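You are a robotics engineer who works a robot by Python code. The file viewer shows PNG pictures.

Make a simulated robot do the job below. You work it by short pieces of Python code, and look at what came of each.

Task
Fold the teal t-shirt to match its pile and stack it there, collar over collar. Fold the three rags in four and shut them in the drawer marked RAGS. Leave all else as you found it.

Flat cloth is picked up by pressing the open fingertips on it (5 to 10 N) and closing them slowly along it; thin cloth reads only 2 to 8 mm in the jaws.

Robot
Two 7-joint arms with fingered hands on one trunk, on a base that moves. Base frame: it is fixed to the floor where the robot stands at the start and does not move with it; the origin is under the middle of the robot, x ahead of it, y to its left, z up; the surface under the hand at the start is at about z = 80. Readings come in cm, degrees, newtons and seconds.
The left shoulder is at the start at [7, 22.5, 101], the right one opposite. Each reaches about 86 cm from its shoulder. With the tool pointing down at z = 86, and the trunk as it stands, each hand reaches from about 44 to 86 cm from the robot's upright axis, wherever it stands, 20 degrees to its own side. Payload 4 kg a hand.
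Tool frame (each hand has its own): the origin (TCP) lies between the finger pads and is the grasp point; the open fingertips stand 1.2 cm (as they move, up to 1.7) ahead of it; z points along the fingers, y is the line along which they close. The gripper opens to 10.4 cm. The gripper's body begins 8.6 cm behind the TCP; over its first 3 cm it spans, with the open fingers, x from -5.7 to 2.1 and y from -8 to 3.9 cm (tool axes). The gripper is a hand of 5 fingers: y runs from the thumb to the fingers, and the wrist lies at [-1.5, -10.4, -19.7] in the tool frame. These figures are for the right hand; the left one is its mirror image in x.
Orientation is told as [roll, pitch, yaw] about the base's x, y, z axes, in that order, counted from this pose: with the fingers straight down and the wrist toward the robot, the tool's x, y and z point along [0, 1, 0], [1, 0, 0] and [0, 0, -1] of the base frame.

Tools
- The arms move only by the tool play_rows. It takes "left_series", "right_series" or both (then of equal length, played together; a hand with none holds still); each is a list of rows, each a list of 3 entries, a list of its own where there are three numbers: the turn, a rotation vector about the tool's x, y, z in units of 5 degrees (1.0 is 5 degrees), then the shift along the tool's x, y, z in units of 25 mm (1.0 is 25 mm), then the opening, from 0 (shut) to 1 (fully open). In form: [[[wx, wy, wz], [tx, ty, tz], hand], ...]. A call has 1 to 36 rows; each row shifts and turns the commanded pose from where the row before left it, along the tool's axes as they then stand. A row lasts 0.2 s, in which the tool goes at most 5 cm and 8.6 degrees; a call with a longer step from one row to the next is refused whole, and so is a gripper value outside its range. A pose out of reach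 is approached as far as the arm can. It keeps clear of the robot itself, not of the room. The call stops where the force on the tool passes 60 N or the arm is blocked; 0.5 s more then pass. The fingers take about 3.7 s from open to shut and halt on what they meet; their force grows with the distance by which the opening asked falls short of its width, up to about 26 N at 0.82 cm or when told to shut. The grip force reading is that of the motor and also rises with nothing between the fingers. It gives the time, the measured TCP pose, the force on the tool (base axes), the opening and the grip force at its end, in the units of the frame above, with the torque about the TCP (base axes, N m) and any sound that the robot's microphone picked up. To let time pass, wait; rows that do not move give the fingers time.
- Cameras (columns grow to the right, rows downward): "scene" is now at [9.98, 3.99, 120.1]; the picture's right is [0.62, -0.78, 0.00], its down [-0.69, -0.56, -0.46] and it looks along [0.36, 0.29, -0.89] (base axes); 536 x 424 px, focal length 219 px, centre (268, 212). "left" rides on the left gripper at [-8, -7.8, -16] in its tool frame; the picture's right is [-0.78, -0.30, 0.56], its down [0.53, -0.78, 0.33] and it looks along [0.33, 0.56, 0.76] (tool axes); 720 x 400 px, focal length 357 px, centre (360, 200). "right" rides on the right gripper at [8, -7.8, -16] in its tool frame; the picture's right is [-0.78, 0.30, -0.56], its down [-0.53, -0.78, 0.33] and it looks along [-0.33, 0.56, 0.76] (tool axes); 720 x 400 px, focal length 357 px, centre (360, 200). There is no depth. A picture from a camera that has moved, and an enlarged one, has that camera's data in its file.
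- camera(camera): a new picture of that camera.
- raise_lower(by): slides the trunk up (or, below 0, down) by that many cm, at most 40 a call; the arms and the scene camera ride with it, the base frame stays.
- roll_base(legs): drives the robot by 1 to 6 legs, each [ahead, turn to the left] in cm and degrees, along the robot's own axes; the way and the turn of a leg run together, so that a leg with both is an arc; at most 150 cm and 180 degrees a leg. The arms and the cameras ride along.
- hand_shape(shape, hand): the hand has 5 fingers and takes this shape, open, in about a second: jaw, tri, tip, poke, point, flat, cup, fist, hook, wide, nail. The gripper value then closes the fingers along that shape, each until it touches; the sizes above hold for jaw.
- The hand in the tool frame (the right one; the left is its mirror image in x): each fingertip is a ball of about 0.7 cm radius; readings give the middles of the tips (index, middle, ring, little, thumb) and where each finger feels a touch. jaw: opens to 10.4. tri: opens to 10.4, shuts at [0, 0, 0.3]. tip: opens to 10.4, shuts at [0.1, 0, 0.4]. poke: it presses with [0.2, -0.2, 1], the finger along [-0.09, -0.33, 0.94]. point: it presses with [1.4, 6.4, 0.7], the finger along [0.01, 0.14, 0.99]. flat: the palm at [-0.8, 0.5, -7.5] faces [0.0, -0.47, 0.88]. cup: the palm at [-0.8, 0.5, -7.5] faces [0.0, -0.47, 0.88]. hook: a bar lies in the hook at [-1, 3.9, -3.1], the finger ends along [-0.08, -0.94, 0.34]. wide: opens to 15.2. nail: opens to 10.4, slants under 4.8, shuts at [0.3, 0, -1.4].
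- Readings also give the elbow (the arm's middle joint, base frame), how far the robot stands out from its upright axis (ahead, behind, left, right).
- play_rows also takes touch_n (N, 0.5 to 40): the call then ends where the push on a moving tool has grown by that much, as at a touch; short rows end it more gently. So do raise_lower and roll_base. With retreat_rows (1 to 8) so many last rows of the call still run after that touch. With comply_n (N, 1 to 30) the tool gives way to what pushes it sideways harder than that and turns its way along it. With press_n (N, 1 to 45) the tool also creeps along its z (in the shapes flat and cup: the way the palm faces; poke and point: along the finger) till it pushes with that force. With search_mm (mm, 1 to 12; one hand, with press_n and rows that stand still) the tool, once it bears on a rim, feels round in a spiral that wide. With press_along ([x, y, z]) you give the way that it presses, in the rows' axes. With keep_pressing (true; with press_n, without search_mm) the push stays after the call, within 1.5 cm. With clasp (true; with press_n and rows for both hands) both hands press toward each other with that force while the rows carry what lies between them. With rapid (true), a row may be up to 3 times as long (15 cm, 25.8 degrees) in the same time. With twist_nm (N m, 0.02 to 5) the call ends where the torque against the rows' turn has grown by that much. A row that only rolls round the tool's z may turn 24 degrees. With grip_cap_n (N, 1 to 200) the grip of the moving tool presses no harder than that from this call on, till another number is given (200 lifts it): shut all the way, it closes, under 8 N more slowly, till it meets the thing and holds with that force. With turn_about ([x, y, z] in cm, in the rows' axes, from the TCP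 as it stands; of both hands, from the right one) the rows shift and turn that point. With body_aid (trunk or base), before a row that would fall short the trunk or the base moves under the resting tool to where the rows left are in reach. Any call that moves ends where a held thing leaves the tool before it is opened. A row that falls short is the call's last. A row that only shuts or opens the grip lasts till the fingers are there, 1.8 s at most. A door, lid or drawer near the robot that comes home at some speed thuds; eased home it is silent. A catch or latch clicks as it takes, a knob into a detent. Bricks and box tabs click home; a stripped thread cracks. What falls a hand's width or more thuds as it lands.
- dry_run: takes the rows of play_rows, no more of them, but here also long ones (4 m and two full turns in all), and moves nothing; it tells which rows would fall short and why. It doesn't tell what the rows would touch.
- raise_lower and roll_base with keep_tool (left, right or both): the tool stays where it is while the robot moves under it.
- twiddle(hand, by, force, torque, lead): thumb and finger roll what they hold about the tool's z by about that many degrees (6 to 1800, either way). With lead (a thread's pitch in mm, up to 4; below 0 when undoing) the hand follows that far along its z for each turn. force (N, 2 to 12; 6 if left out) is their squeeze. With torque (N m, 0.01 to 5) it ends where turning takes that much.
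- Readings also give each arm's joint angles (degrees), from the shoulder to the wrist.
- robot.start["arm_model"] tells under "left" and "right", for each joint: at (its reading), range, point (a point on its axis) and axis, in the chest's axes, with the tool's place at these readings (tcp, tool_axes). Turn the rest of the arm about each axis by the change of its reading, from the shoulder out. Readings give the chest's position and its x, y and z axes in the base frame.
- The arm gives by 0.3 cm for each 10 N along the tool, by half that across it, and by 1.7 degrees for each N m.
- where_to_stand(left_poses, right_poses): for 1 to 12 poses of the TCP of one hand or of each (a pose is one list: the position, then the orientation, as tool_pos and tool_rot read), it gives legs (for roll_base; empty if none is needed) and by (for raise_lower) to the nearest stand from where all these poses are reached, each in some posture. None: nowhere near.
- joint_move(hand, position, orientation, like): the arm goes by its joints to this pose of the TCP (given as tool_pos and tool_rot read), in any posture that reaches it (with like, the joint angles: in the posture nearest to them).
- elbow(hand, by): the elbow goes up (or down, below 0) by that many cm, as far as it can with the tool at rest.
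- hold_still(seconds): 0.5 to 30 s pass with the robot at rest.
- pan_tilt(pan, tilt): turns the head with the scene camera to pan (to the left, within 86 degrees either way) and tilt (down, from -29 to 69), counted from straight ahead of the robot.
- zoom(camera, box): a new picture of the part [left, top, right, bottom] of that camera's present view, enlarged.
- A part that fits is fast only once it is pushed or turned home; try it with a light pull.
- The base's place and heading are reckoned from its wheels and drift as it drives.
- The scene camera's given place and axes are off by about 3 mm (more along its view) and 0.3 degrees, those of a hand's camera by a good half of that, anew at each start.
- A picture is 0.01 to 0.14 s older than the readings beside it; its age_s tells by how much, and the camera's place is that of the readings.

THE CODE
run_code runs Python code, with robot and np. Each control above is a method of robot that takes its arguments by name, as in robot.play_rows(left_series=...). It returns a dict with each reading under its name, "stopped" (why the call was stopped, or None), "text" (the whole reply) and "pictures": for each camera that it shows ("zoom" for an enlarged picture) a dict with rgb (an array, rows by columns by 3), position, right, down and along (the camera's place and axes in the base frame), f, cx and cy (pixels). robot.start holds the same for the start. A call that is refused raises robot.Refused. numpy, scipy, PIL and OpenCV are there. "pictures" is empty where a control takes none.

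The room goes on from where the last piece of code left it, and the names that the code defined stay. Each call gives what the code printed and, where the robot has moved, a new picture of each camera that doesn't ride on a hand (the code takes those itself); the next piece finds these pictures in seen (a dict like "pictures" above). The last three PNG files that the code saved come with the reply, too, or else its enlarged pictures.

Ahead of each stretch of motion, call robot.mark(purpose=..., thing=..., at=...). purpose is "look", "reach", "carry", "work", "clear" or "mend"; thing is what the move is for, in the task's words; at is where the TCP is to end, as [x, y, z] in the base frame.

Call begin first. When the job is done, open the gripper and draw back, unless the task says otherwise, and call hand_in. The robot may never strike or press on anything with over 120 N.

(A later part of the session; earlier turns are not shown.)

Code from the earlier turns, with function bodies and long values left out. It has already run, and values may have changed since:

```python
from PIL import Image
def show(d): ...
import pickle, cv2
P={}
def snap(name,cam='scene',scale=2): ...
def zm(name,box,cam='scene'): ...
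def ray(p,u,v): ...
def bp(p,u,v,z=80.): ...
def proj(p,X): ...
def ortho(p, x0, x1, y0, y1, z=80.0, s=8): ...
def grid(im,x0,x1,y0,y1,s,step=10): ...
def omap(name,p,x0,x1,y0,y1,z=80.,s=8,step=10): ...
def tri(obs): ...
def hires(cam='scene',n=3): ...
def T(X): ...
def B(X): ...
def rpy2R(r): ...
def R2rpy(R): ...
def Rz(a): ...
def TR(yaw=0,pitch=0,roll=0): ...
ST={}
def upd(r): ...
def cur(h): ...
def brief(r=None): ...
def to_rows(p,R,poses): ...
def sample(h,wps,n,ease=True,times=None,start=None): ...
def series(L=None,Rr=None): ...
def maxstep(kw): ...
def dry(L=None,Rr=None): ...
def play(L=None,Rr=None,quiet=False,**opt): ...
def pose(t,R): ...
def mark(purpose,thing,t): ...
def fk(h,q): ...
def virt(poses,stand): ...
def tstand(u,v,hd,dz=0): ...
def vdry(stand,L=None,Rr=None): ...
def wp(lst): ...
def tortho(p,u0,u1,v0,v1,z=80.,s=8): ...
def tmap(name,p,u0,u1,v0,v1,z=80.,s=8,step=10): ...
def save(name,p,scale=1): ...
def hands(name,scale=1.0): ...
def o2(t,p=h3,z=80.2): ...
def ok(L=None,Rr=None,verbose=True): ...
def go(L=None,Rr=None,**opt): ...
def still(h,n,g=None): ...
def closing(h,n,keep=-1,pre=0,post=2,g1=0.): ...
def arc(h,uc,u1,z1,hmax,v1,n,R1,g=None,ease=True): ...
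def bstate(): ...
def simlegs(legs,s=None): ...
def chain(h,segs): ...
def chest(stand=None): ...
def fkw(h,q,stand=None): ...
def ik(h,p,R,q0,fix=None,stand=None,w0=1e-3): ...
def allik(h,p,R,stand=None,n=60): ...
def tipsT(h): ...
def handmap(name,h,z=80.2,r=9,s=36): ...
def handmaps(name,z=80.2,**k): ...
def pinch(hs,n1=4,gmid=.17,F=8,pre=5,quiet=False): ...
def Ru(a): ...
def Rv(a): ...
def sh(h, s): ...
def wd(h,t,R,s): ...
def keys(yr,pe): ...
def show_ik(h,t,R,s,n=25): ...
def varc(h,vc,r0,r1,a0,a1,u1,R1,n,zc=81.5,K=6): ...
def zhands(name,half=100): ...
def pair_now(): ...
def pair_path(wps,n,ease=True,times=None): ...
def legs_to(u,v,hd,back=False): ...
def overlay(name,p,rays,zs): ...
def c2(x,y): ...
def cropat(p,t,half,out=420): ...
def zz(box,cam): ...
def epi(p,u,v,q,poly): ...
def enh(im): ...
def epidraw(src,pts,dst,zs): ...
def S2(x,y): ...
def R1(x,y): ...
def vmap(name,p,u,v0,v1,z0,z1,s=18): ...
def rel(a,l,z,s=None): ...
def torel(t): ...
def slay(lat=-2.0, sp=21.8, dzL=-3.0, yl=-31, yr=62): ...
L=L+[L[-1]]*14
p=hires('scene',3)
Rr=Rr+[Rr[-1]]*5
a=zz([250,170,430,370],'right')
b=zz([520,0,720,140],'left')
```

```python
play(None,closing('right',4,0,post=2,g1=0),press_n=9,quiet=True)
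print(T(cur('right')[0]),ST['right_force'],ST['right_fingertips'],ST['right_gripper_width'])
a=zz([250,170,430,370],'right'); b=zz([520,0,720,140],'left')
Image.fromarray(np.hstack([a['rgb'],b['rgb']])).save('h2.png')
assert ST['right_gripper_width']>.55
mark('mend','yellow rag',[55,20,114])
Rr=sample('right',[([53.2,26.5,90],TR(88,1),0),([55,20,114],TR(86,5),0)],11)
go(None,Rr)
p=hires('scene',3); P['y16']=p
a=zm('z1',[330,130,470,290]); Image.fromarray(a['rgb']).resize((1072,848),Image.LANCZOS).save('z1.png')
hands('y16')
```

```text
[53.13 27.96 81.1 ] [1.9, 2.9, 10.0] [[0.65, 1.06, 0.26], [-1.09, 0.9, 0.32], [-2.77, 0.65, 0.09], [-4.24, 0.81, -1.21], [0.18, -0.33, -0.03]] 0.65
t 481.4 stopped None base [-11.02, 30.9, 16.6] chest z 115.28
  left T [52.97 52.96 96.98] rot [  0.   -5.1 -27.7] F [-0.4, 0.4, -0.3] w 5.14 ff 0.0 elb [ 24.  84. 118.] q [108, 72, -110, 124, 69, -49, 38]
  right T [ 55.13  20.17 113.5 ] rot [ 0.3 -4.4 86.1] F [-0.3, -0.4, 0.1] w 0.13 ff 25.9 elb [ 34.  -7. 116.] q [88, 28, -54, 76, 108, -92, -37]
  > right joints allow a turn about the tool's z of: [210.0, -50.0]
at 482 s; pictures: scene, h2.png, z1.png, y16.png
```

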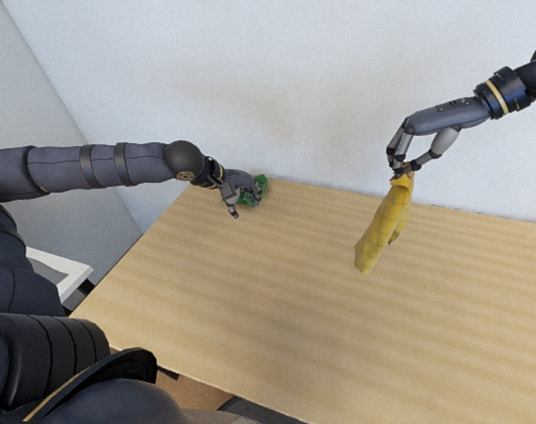

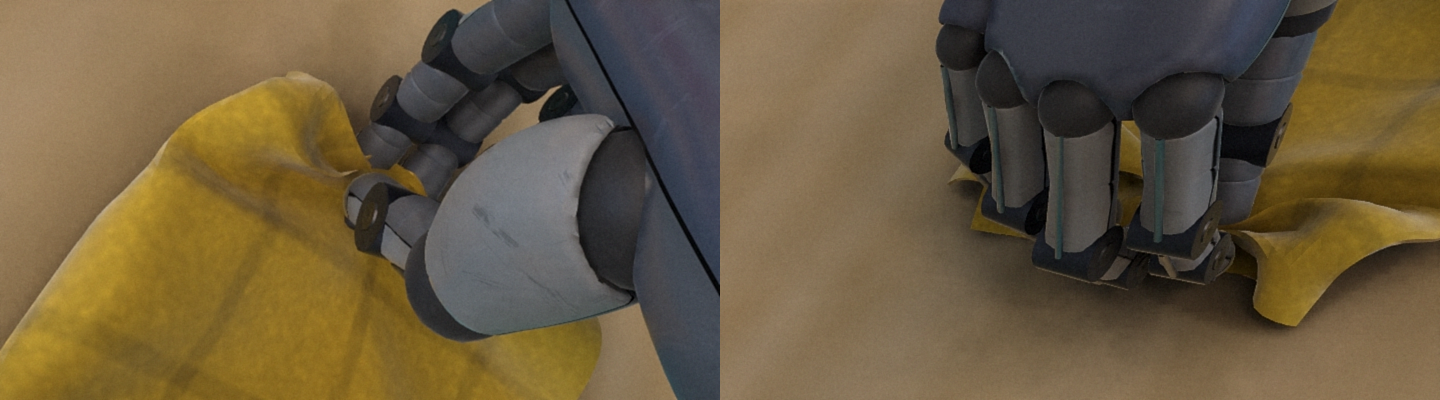

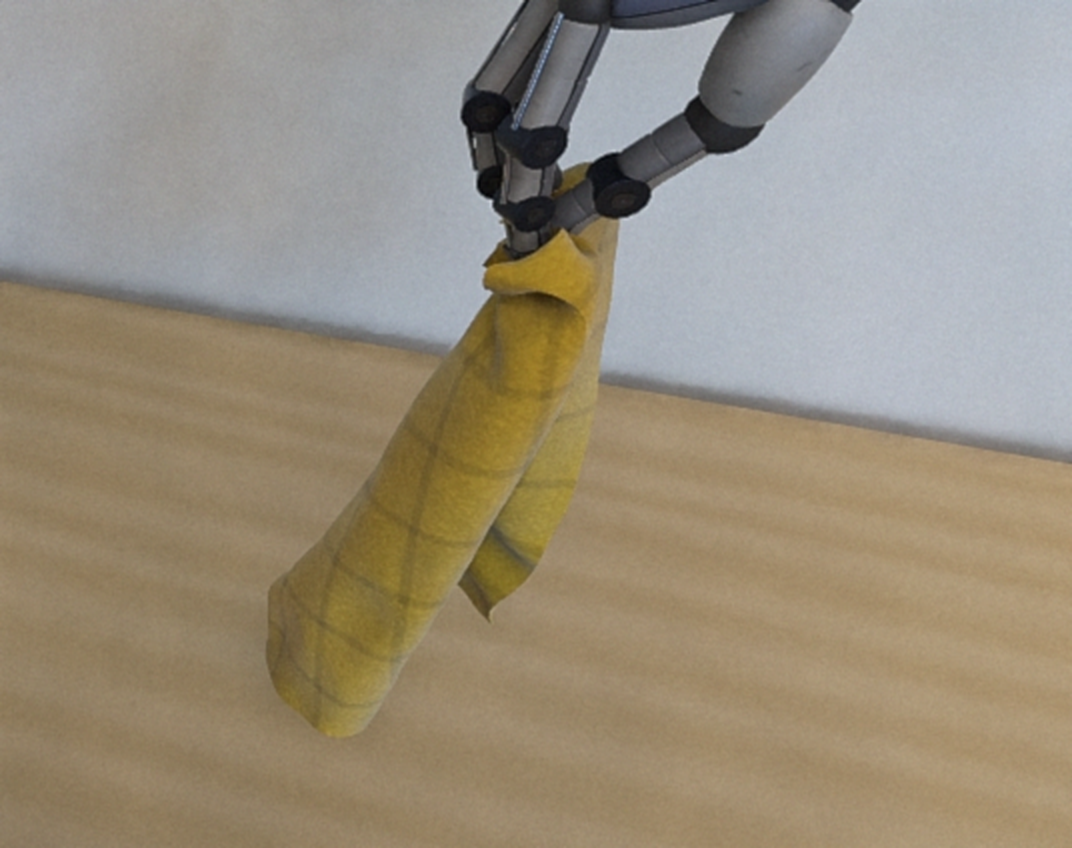

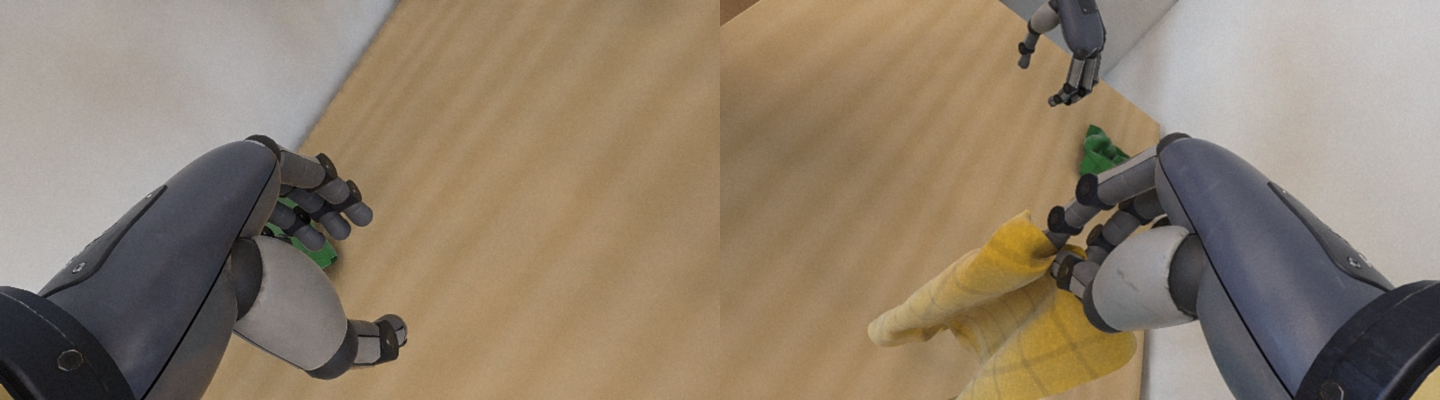

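```python
mark('work','yellow rag',[55,36.5,92.5])
Rr=sample('right',[([55,22.5,107.5],TR(86,3),0),([55,29.5,100],TR(86,0),0),([55,36.5,92.6],TR(86,0),0)],13,times=[3,7,11])
go(None,Rr)
p=hires('scene',3); P['y17']=p
a=zm('z1',[270,195,390,305]); Image.fromarray(a['rgb']).resize((1072,848),Image.LANCZOS).save('z1.png')
tmap('m1',a,42,72,10,50,80.6,s=22,step=5)
hands('y17')
```

```text
t 485.3 stopped None base [-11.02, 30.9, 16.6] chest z 115.25
  left T [52.98 52.97 96.98] rot [  0.   -5.1 -27.7] F [-0.2, 0.3, -0.4] w 5.14 ff 0.0 elb [ 24.  84. 118.] q [108, 72, -110, 124, 69, -49, 38]
  right T [55.   36.59 92.57] rot [ 0.1 -0.3 86.2] F [0.9, 0.5, -0.6] w 0.13 ff 25.7 elb [ 37.   2. 106.] q [73, 12, -69, 77, 89, -70, -33]
  > right joints allow a turn about the tool's z of: [170.0, -70.0]
at 485 s; pictures: scene, z1.png, m1.png, y17.png
```

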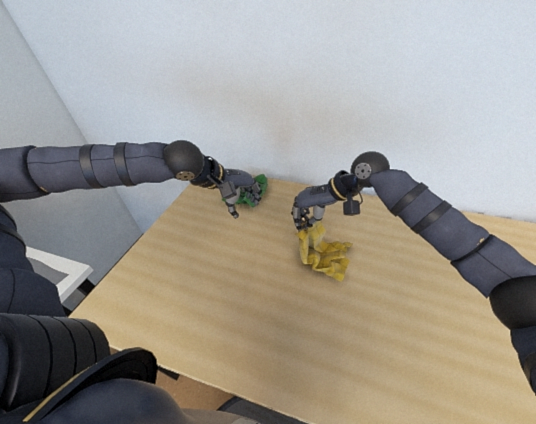

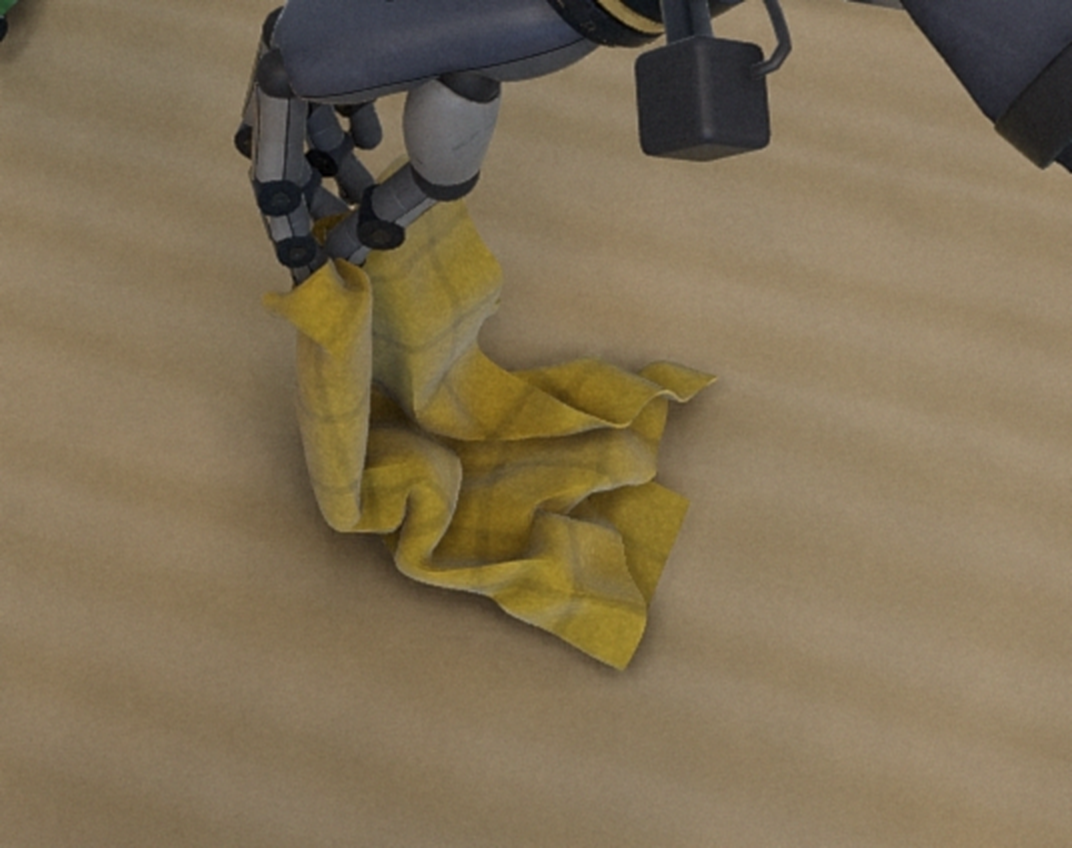

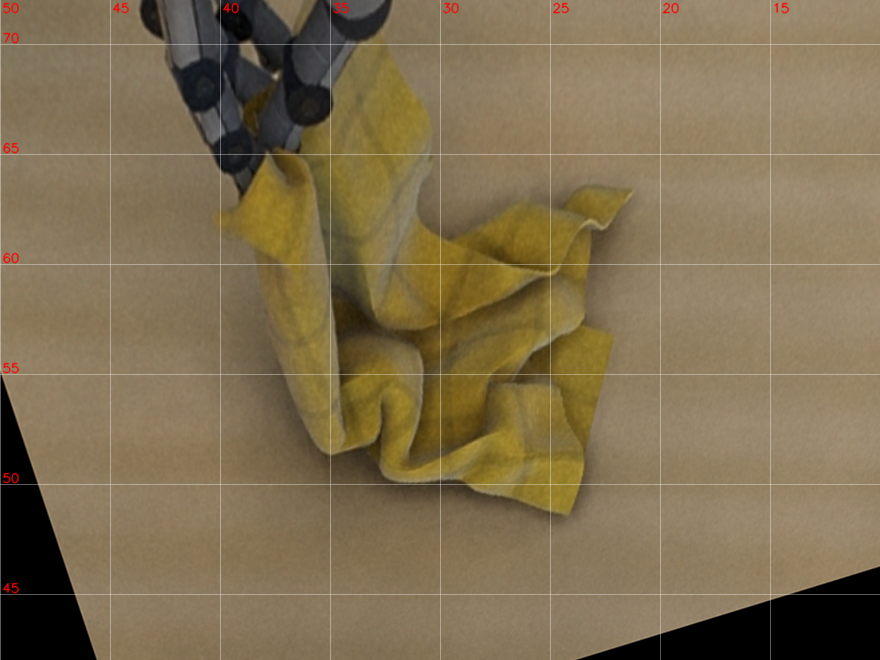

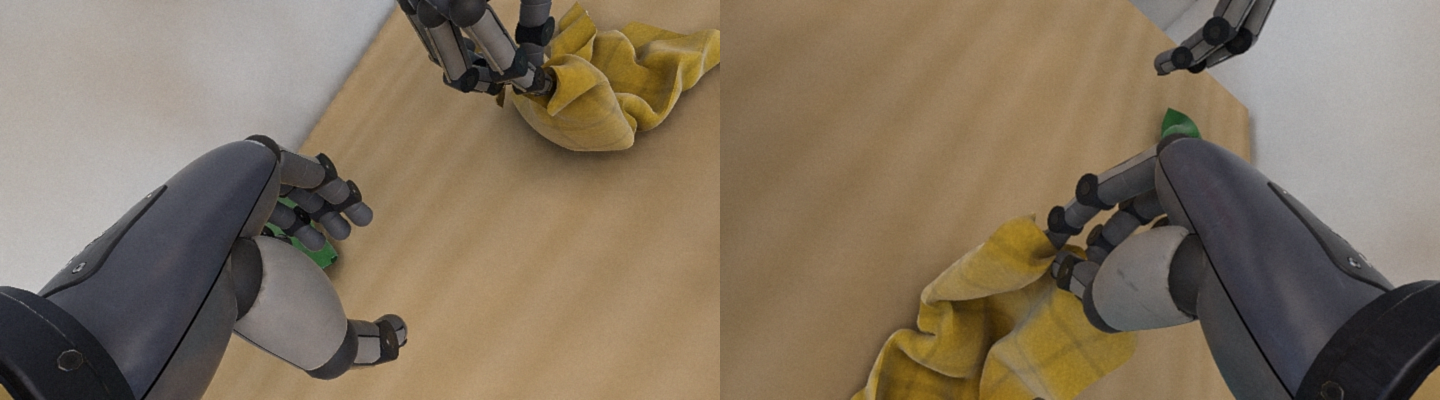

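```python
a=zm('z1',[315,228,365,272]); b=zz([530,0,720,110],'left'); P['ya']=a; P['yb']=b
Image.fromarray(b['rgb']).save('h2.png')
c=zz([60,200,440,400],'right'); P['yc']=c; Image.fromarray(c['rgb']).save('h3.png')
```

```text
at 485 s; pictures: z1.png, h2.png, h3.png
```

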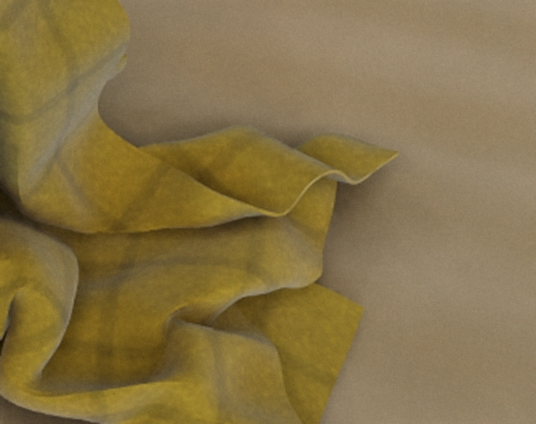

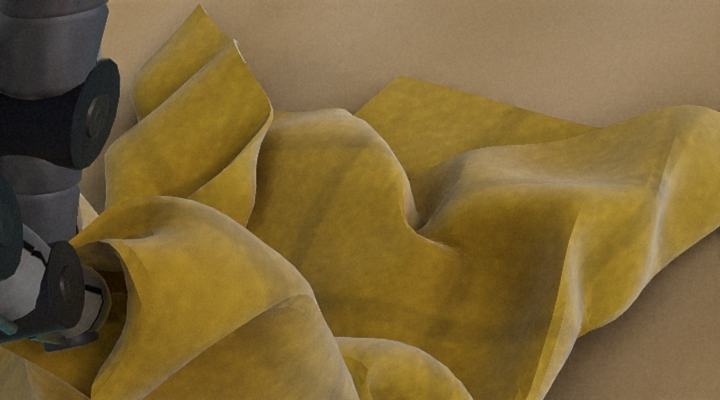

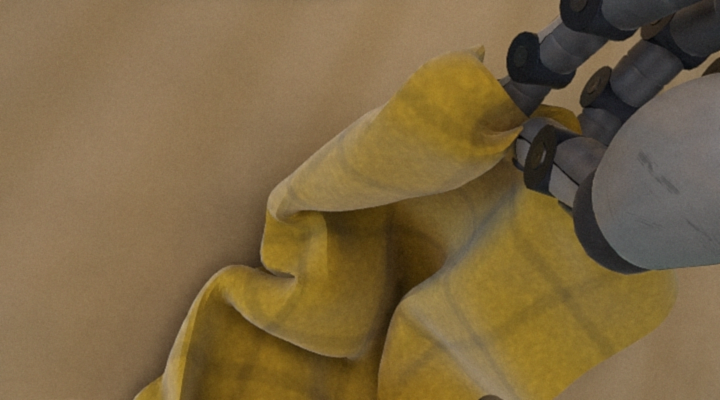

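```python
for nm,(x1,y1,x2,y2) in dict(corner=(398,153,200,4),w1=(335,176,235,40),w2=(277,214,272,108),e1=(325,134,133,80),e2=(243,126,105,155),lower=(362,308,399,76)).items():
    X,e=tri([(P['ya'],x1,y1),(P['yb'],x2,y2)]); print(nm,T(X).round(2),e)
```

```text
corner [61.98 21.61 82.21] [array([ 0.4, -1.2]), array([1.2, 1.3])]
w1 [59.7  23.69 83.17] [array([ 1.5, -3.4]), array([3.3, 3.5])]
w2 [57.98 25.28 82.75] [array([ 1.3, -2.7]), array([2.6, 3. ])]
e1 [62.64 23.79 81.69] [array([ 1.3, -3.2]), array([2.9, 3. ])]
e2 [61.85 26.46 81.98] [array([ 0.5, -1.3]), array([1.2, 1.4])]
lower [56.86 22.12 80.5 ] [array([ 0.7, -1.5]), array([1.4, 1.8])]
at 485 s; pictures: none, as the robot has not moved
```

```python
mark('mend','yellow rag',[53,26,96])
Rr=sample('right',[([54.5,32,104],TR(92,5),0),([51,22,122],TR(114,18),0)],16)
L=still('left',5)+sample('left',[([54,40,98],TR(-20,0,-50),.5)],11)
go(L,Rr)
p=hires('scene',3); P['y18']=p
a=zm('z1',[320,130,460,290]); Image.fromarray(a['rgb']).resize((1072,848),Image.LANCZOS).save('z1.png')
hands('y18')
```

```text
t 489.0 stopped None base [-11.02, 30.9, 16.6] chest z 115.29
  left T [53.98 40.02 98.  ] rot [-49.9  -0.1 -20. ] F [0.4, -0.9, -0.7] w 5.14 ff 0.0 elb [ 29.  81. 115.] q [91, 62, -101, 109, 117, -24, 28]
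  right T [ 50.92  22.07 122.16] rot [  0.1 -17.8 113.9] F [0.1, 0.4, 0.1] w 0.12 ff 26.2 elb [ 37.  -2. 118.] q [93, 18, -44, 60, 124, -109, -53]
  > left joints allow a turn about the tool's z of: [170.0, -180.0]
  > right joints allow a turn about the tool's z of: [210.0, -20.0]
at 490 s; pictures: scene, z1.png, y18.png
```

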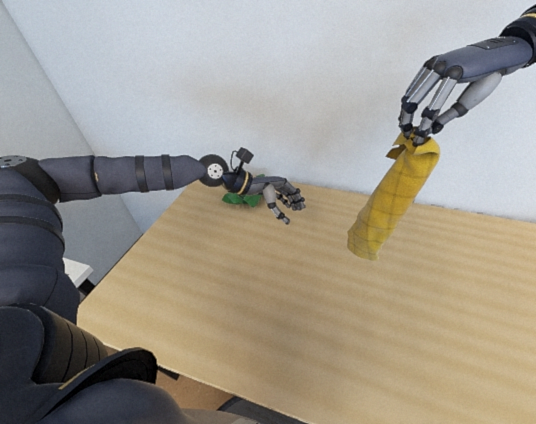

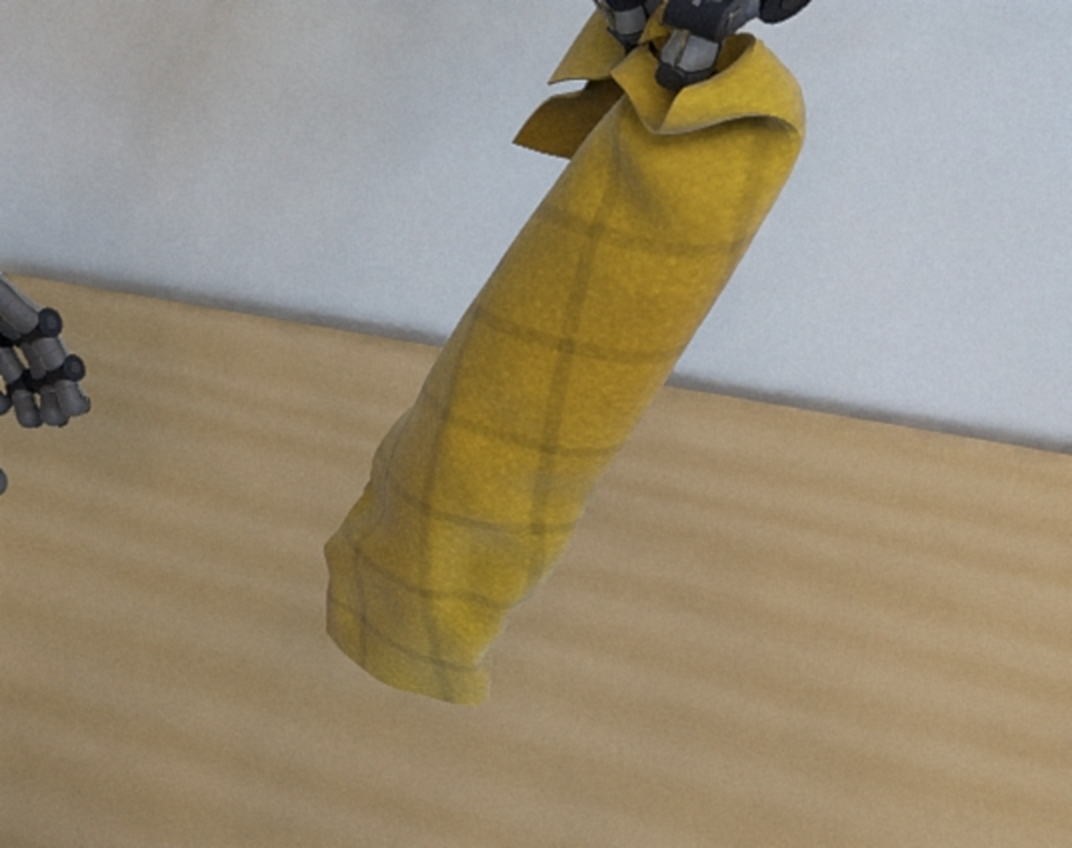

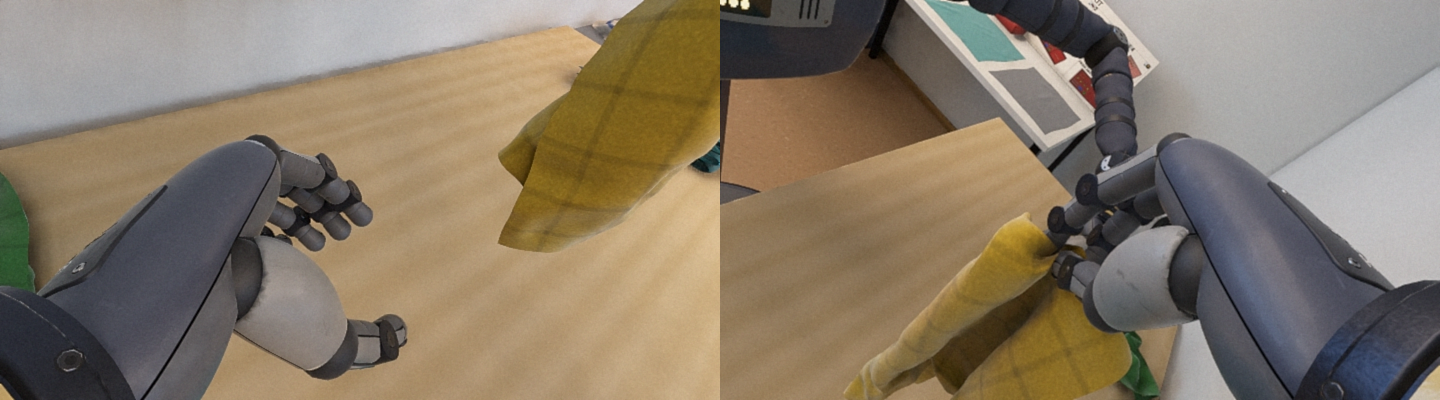

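```python
a=zm('z1',[335,212,395,270]); b=zz([460,90,720,280],'left'); P['ya']=a; P['yb']=b
Image.fromarray(b['rgb']).save('h2.png')
def epi(pa,xa,ya,pb,name,zs=np.arange(90,104,1.)):
    im=pb['rgb'].copy()
    for z in zs:
        X=bp(pa,xa,ya,z); q=proj(pb,X); cv2.circle(im,(int(q[0]),int(q[1])),2,(255,0,0),-1); cv2.putText(im,str(int(z)),(int(q[0])+3,int(q[1])),0,.35,(255,0,0))
    Image.fromarray(im).save(name+'.png')
epi(P['y18L'],498,243,a,'z1')
for z in (94,95,96,97): print(T(bp(P['y18L'],498,243,z)).round(1),T(bp(P['y18L'],498,155,z)).round(1))
```

```text
[51.4 27.3 94. ] [58.2 18.3 94. ]
[51.3 28.4 95. ] [57.7 19.8 95. ]
[51.2 29.5 96. ] [57.3 21.4 96. ]
[51.1 30.5 97. ] [56.8 22.9 97. ]
at 491 s; pictures: h2.png, z1.png
```

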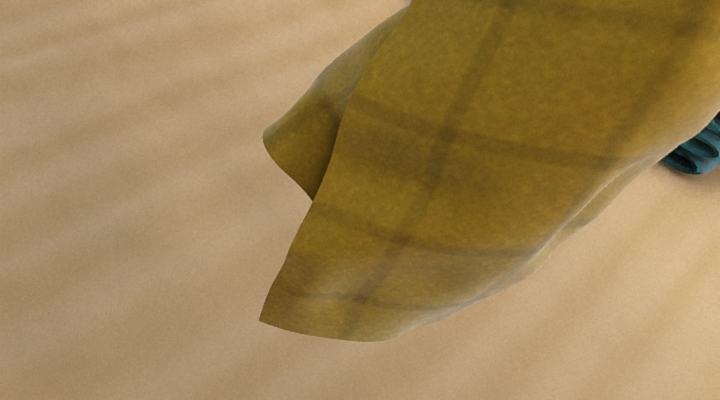

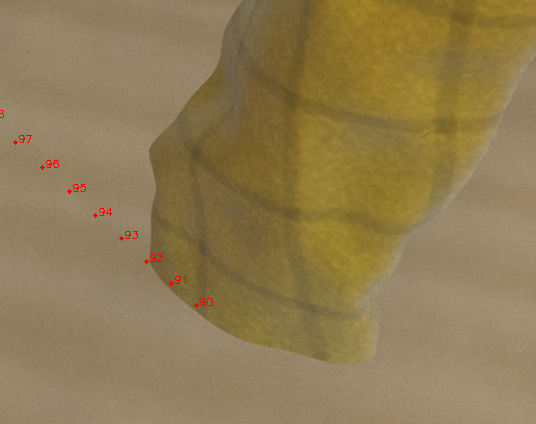

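```python
for nm,(x1,y1,x2,y2) in dict(corner=(149,263,259,320),A=(200,243,360,300),B=(195,152,405,240),C=(240,52,455,135),eA=(157,215,285,288),eB=(150,150,314,203),b1=(205,306,348,339),B2=(295,213,530,255)).items():
    X,e=tri([(P['ya'],x1,y1),(P['yb'],x2,y2)]); print(nm,T(X).round(2),e)
```

```text
corner [51.52 25.06 92.19] [array([ 1.4, -1.3]), array([-0.2,  1.6])]
A [49.64 24.37 95.81] [array([-0.6,  0.7]), array([ 0.1, -0.8])]
B [50.04 25.47 99.48] [array([ 0.5, -0.5]), array([-0.1,  0.6])]
C [ 51.23  25.09 102.89] [array([ 1.6, -2.4]), array([-0.4,  2.8])]
eA [51.63 25.39 94.57] [array([ 1.4, -1.5]), array([-0.2,  1.7])]
eB [52.35 26.03 97.88] [array([ 15.5, -22.1]), array([-2.3, 24.9])]
b1 [48.92 23.65 93.6 ] [array([-1.7,  1.8]), array([ 0.3, -2.1])]
B2 [ 47.39  22.99 100.47] [array([-1.9,  2.5]), array([ 0.5, -2.8])]
at 491 s; pictures: none, as the robot has not moved
```

```python
mark('mend','yellow rag',[50.4,24.6,94.5])
Rg=TR(-40,0,-50)
L=sample('left',[([54.6,32,96.3],TR(-36,0,-50),.42),([53.6,27.0,95.3],Rg,.38)],8)
L2=L+sample('left',[([50.4,24.6,94.5],Rg,.38)],3,start=L[-1]); print(ok(L2))
go(L)
a=zm('z1',[320,205,395,275]); b=zz([280,100,600,360],'left'); P['ya']=a; P['yb']=b
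Image.fromarray(b['rgb']).save('h2.png'); print(tipsT('left'))
```

```text
True
t 492.9 stopped None base [-11.02, 30.9, 16.6] chest z 115.23
  left T [53.5  26.97 95.27] rot [-49.8   0.  -40.4] F [2.1, -1.2, 0.0] w 3.97 ff 0.2 elb [ 38.  71. 111.] q [82, 38, -93, 91, 128, -35, 10]
  right T [ 50.95  22.08 122.13] rot [  0.1 -17.8 113.9] F [0.4, 0.7, -0.2] w 0.12 ff 25.8 elb [ 37.  -2. 118.] q [93, 18, -44, 59, 124, -109, -53]
  > left joints allow a turn about the tool's z of: [100.0, -150.0]
[[55.08 24.69 95.46]
 [55.9  25.44 94.17]
 [56.79 26.47 93.23]
 [58.13 27.9  92.8 ]
 [51.19 28.59 95.16]]
at 493 s; pictures: scene, z1.png, h2.png
```

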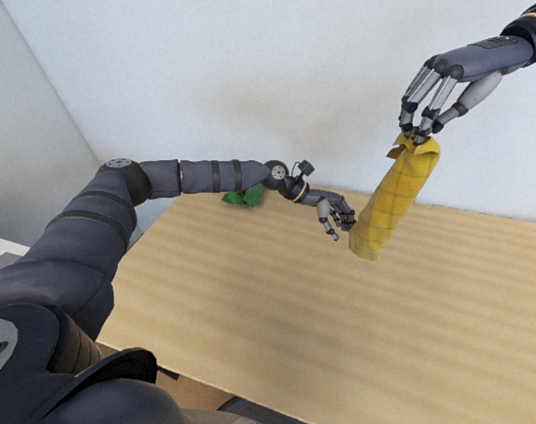

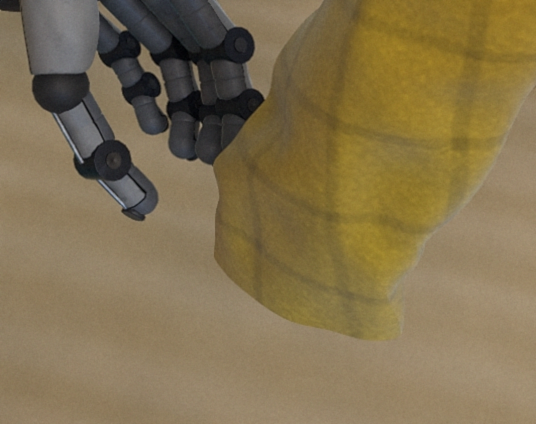

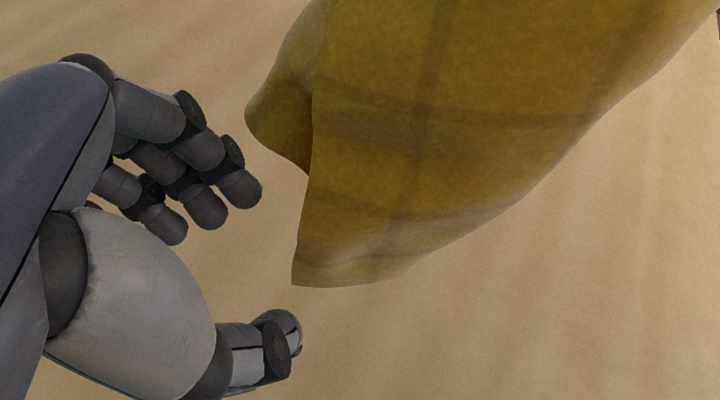

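```python
X,e=tri([(P['ya'],216,257),(P['yb'],292,286)]); print(T(X),e)
tg=[50.2,24.4,94.4]
L=chain('left',[([(tg,Rg,.32)],4),([(tg,Rg,0)],6),([(tg,Rg,0)],2)])
go(L)
a=zm('z1',[320,205,395,275]); b=zz([280,100,600,360],'left')
Image.fromarray(b['rgb']).save('h2.png'); print(ST['left_fingertips'])
```

```text
[51.63 25.05 92.14] [array([ 0.4, -0.1]), array([-0.1,  0.4])]
t 497.1 stopped None base [-11.02, 30.9, 16.6] chest z 115.22
  left T [50.24 24.39 94.49] rot [-50.5  -0.2 -39.8] F [2.4, -0.2, -0.6] w 0.4 ff 25.9 elb [ 38.  71. 112.] q [83, 37, -97, 98, 122, -27, 18]
  right T [ 50.95  22.08 122.13] rot [  0.1 -17.8 113.9] F [1.0, 1.1, -0.6] w 0.12 ff 25.8 elb [ 37.  -2. 118.] q [93, 18, -44, 59, 124, -109, -53]
  > left_mean force: [2.45, -0.03, -0.64]
  > right_mean force: [0.96, 1.06, -0.63]
  > left joints allow a turn about the tool's z of: [120.0, -170.0]
[[-0.84, 0.97, 0.41], [1.05, 0.63, 0.19], [2.59, 0.56, 0.04], [4.3, 0.72, -1.17], [-0.15, -0.02, 0.02]]
at 497 s; pictures: scene, z1.png, h2.png
```

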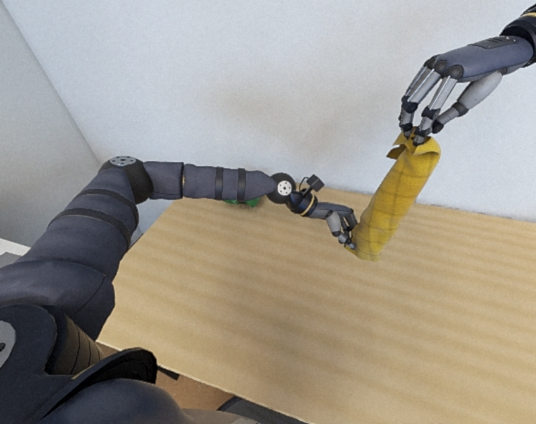

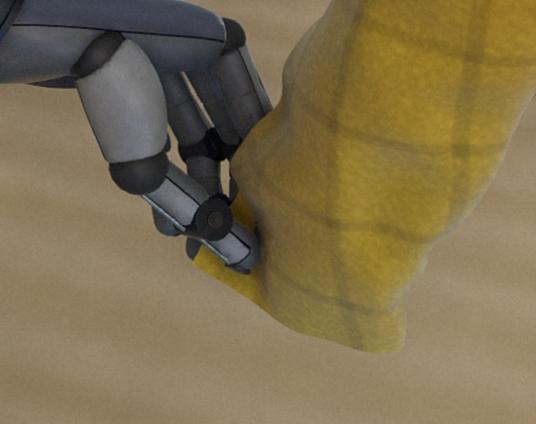

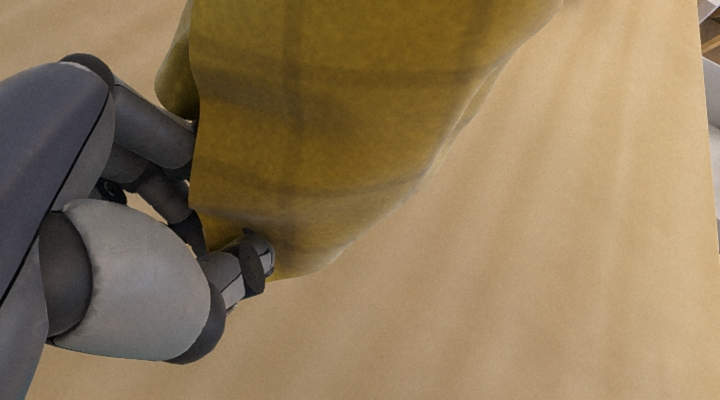

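```python
mark('mend','yellow rag',[56,32,123])
L=chain('left',[([([52.5,31,101],TR(-35,2,-36),0),([55,34,112],TR(-30,6,-12),0),([56,33,122.5],TR(-25,10,5),0)],16)])
L=L+[L[-1]]*12
Rr=chain('right',[([([52,16,118],TR(100,14),0),([53,13,112],TR(78,10),0),([53,14,107],TR(60,8),0)],14),([([53,14,106],TR(55,8),.3)],5),([([53,9,100],TR(25,0,35),.42)],9)])
print(max(np.linalg.norm(a[0]-b[0]) for a,b in zip(L[:19],Rr[:19])), len(L),len(Rr))
print(ok(L,Rr))
```

```text
25.8262343766245 28 28
True
at 497 s; pictures: scene
```

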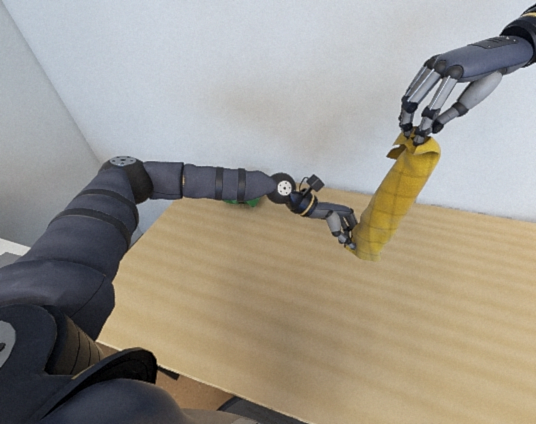

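```python
play(L,Rr)
p=hires('scene',3); P['y19']=p; Image.fromarray(p['rgb']).save('s1.png')
hands('y19'); print(ST['left_fingertips'])
```

```text
t 505.6 stopped None base [-11.02, 30.9, 16.6] chest z 115.19
  left T [ 55.99  32.88 122.46] rot [  5.   -9.8 -25. ] F [0.0, 1.0, -0.3] w 0.08 ff 25.7 elb [ 31.  67. 138.] q [140, 28, -108, 98, 95, -63, 51]
  right T [52.98  8.96 99.99] rot [35.3  0.2 25.1] F [1.4, 2.6, -0.7] w 4.28 ff 0.1 elb [ 21. -18. 107.] q [60, 56, -48, 95, 104, -67, 12]
  > left joints allow a turn about the tool's z of: [120.0, -120.0]
  > right joints allow a turn about the tool's z of: [170.0, -90.0]
[[-0.52, 1.1, 0.56], [1.11, 0.38, 0.08], [2.71, 0.34, 0.08], [4.19, 0.38, -1.24], [-0.09, 0.38, -0.1]]
at 507 s; pictures: scene, s1.png, y19.png
```

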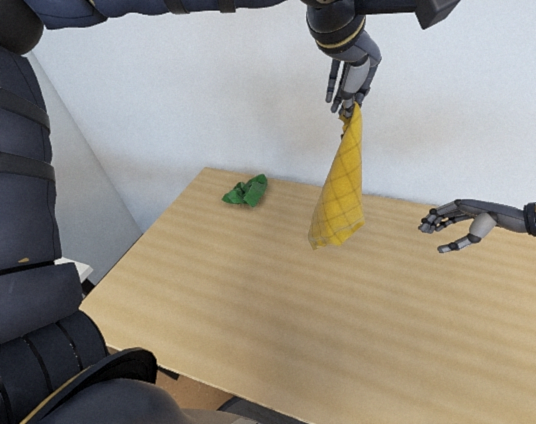

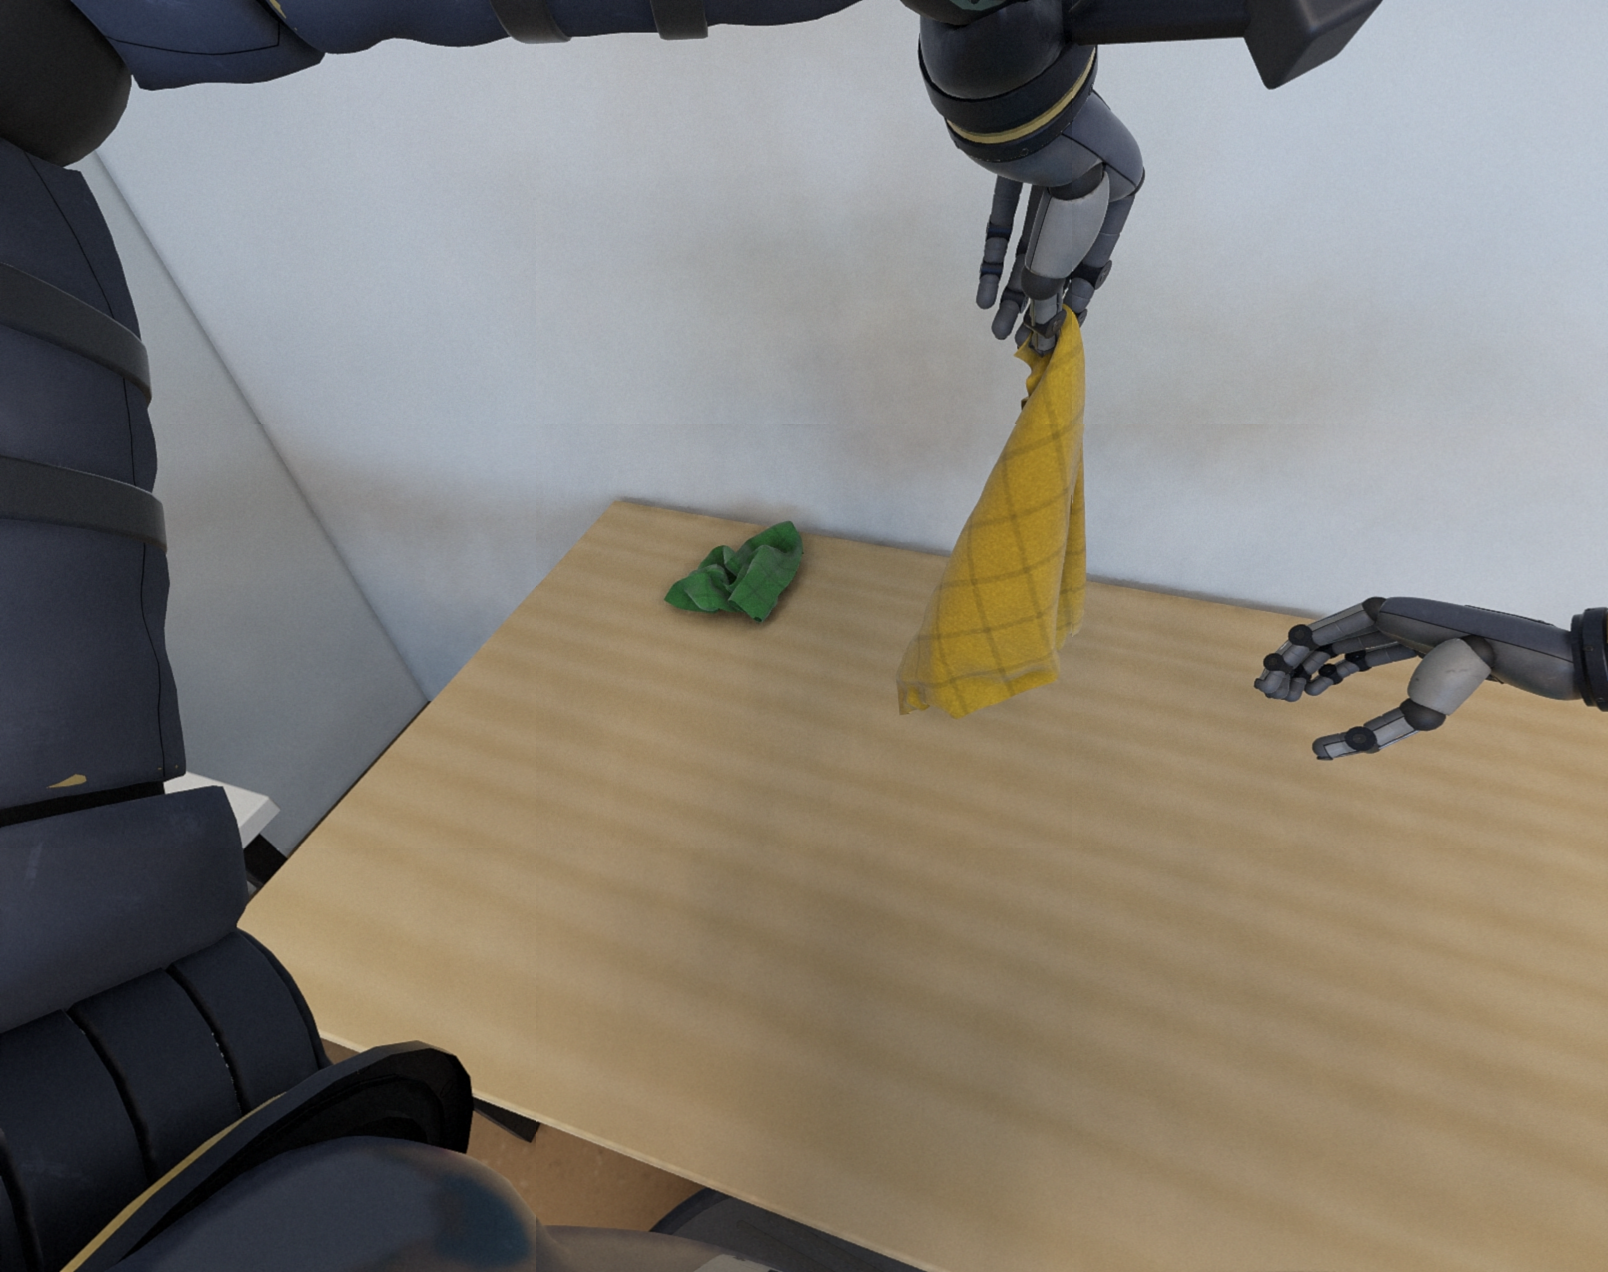

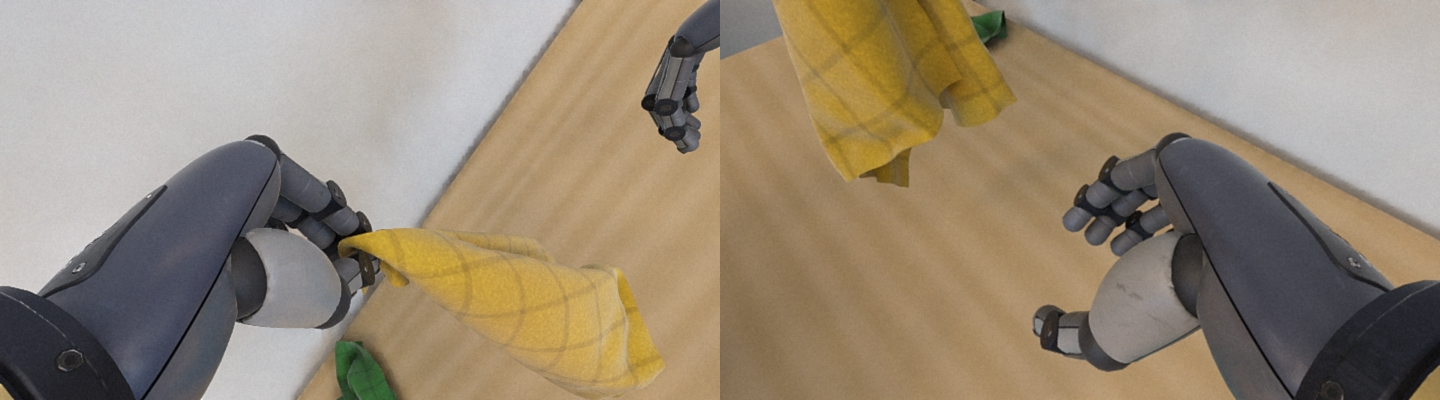

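```python
a=zm('z1',[290,165,385,258]); b=zz([40,0,340,210],'right'); c=zz([400,200,700,400],'left'); P['ya']=a; P['yb']=b; P['yc']=c
Image.fromarray(a['rgb']).resize((1072,848),Image.LANCZOS).save('z1.png')
Image.fromarray(b['rgb']).resize((1440,800),Image.LANCZOS).save('h2.png'); Image.fromarray(c['rgb']).save('h3.png')
```

```text
at 509 s; pictures: z1.png, h2.png, h3.png
```

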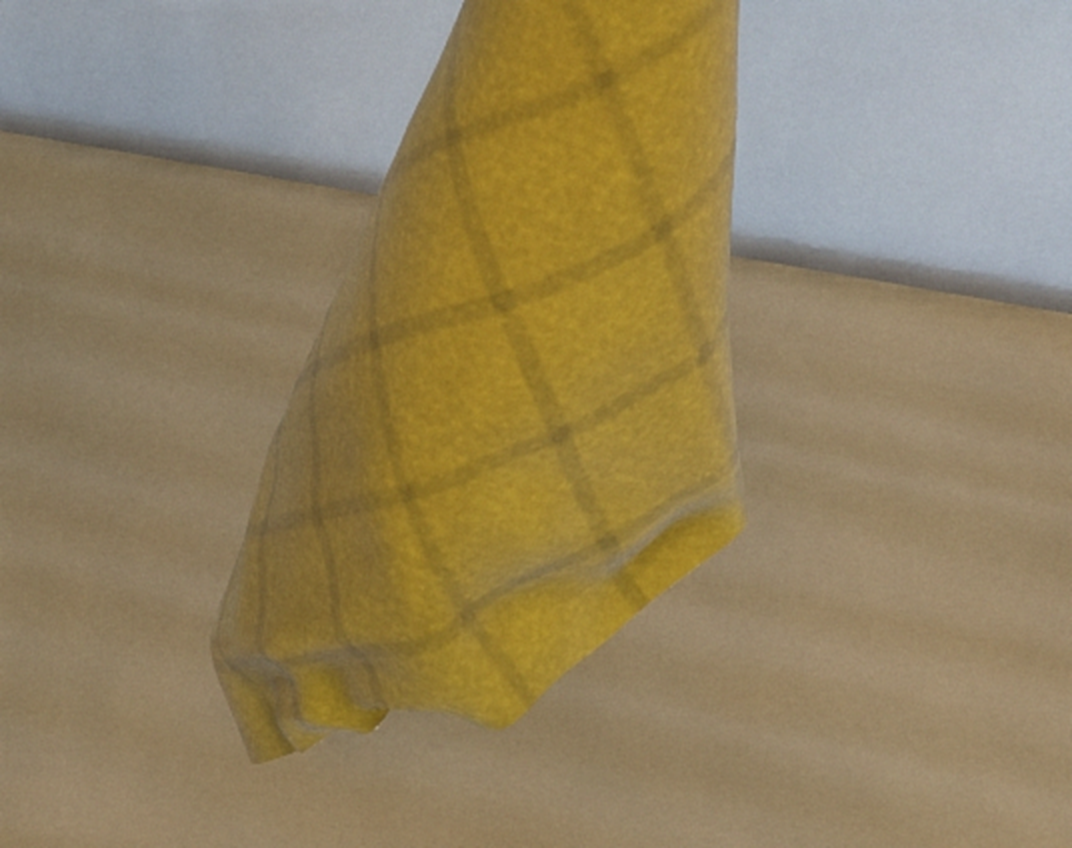

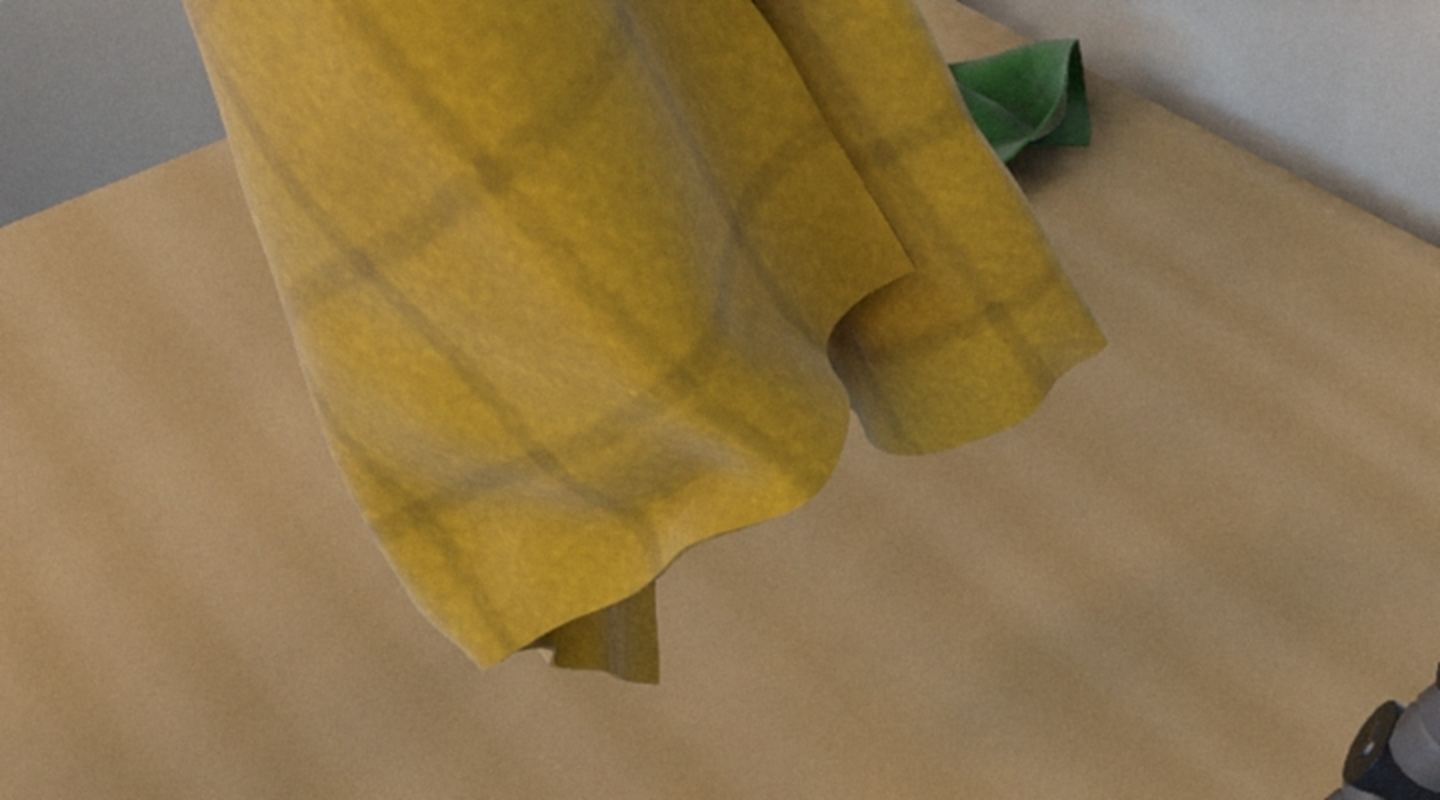

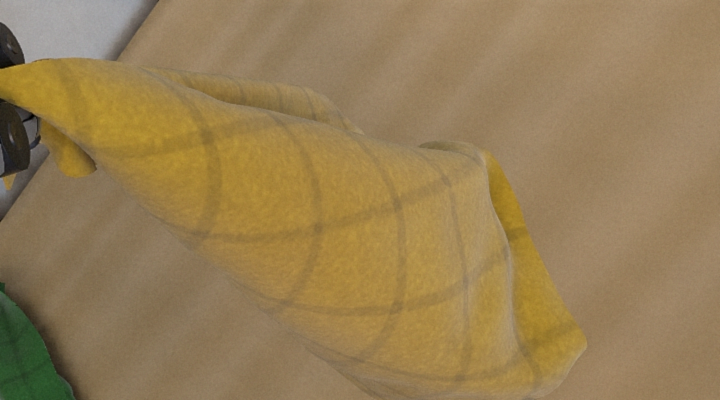

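```python
a=zm('z1',[290,165,385,258]); b=zz([40,0,340,210],'right'); P['ya']=a; P['yb']=b
Image.fromarray(a['rgb']).resize((1072,848),Image.LANCZOS).save('z1.png')
Image.fromarray(b['rgb']).resize((1440,800),Image.LANCZOS).save('h2.png')
for z in (92,94,95,96,97): print(T(bp(b,457,135,z)).round(1),T(bp(b,553,171,z)).round(1))
print(T(np.array(b['position'])))
```

```text
[64.9 38.1 92. ] [66.6 31.2 92. ]
[63.5 35.4 94. ] [65.1 29.  94. ]
[62.8 34.  95. ] [64.3 27.9 95. ]
[62.1 32.7 96. ] [63.5 26.8 96. ]
[61.4 31.3 97. ] [62.8 25.7 97. ]
[ 47.04   3.2  117.64]
at 512 s; pictures: z1.png, h2.png
```

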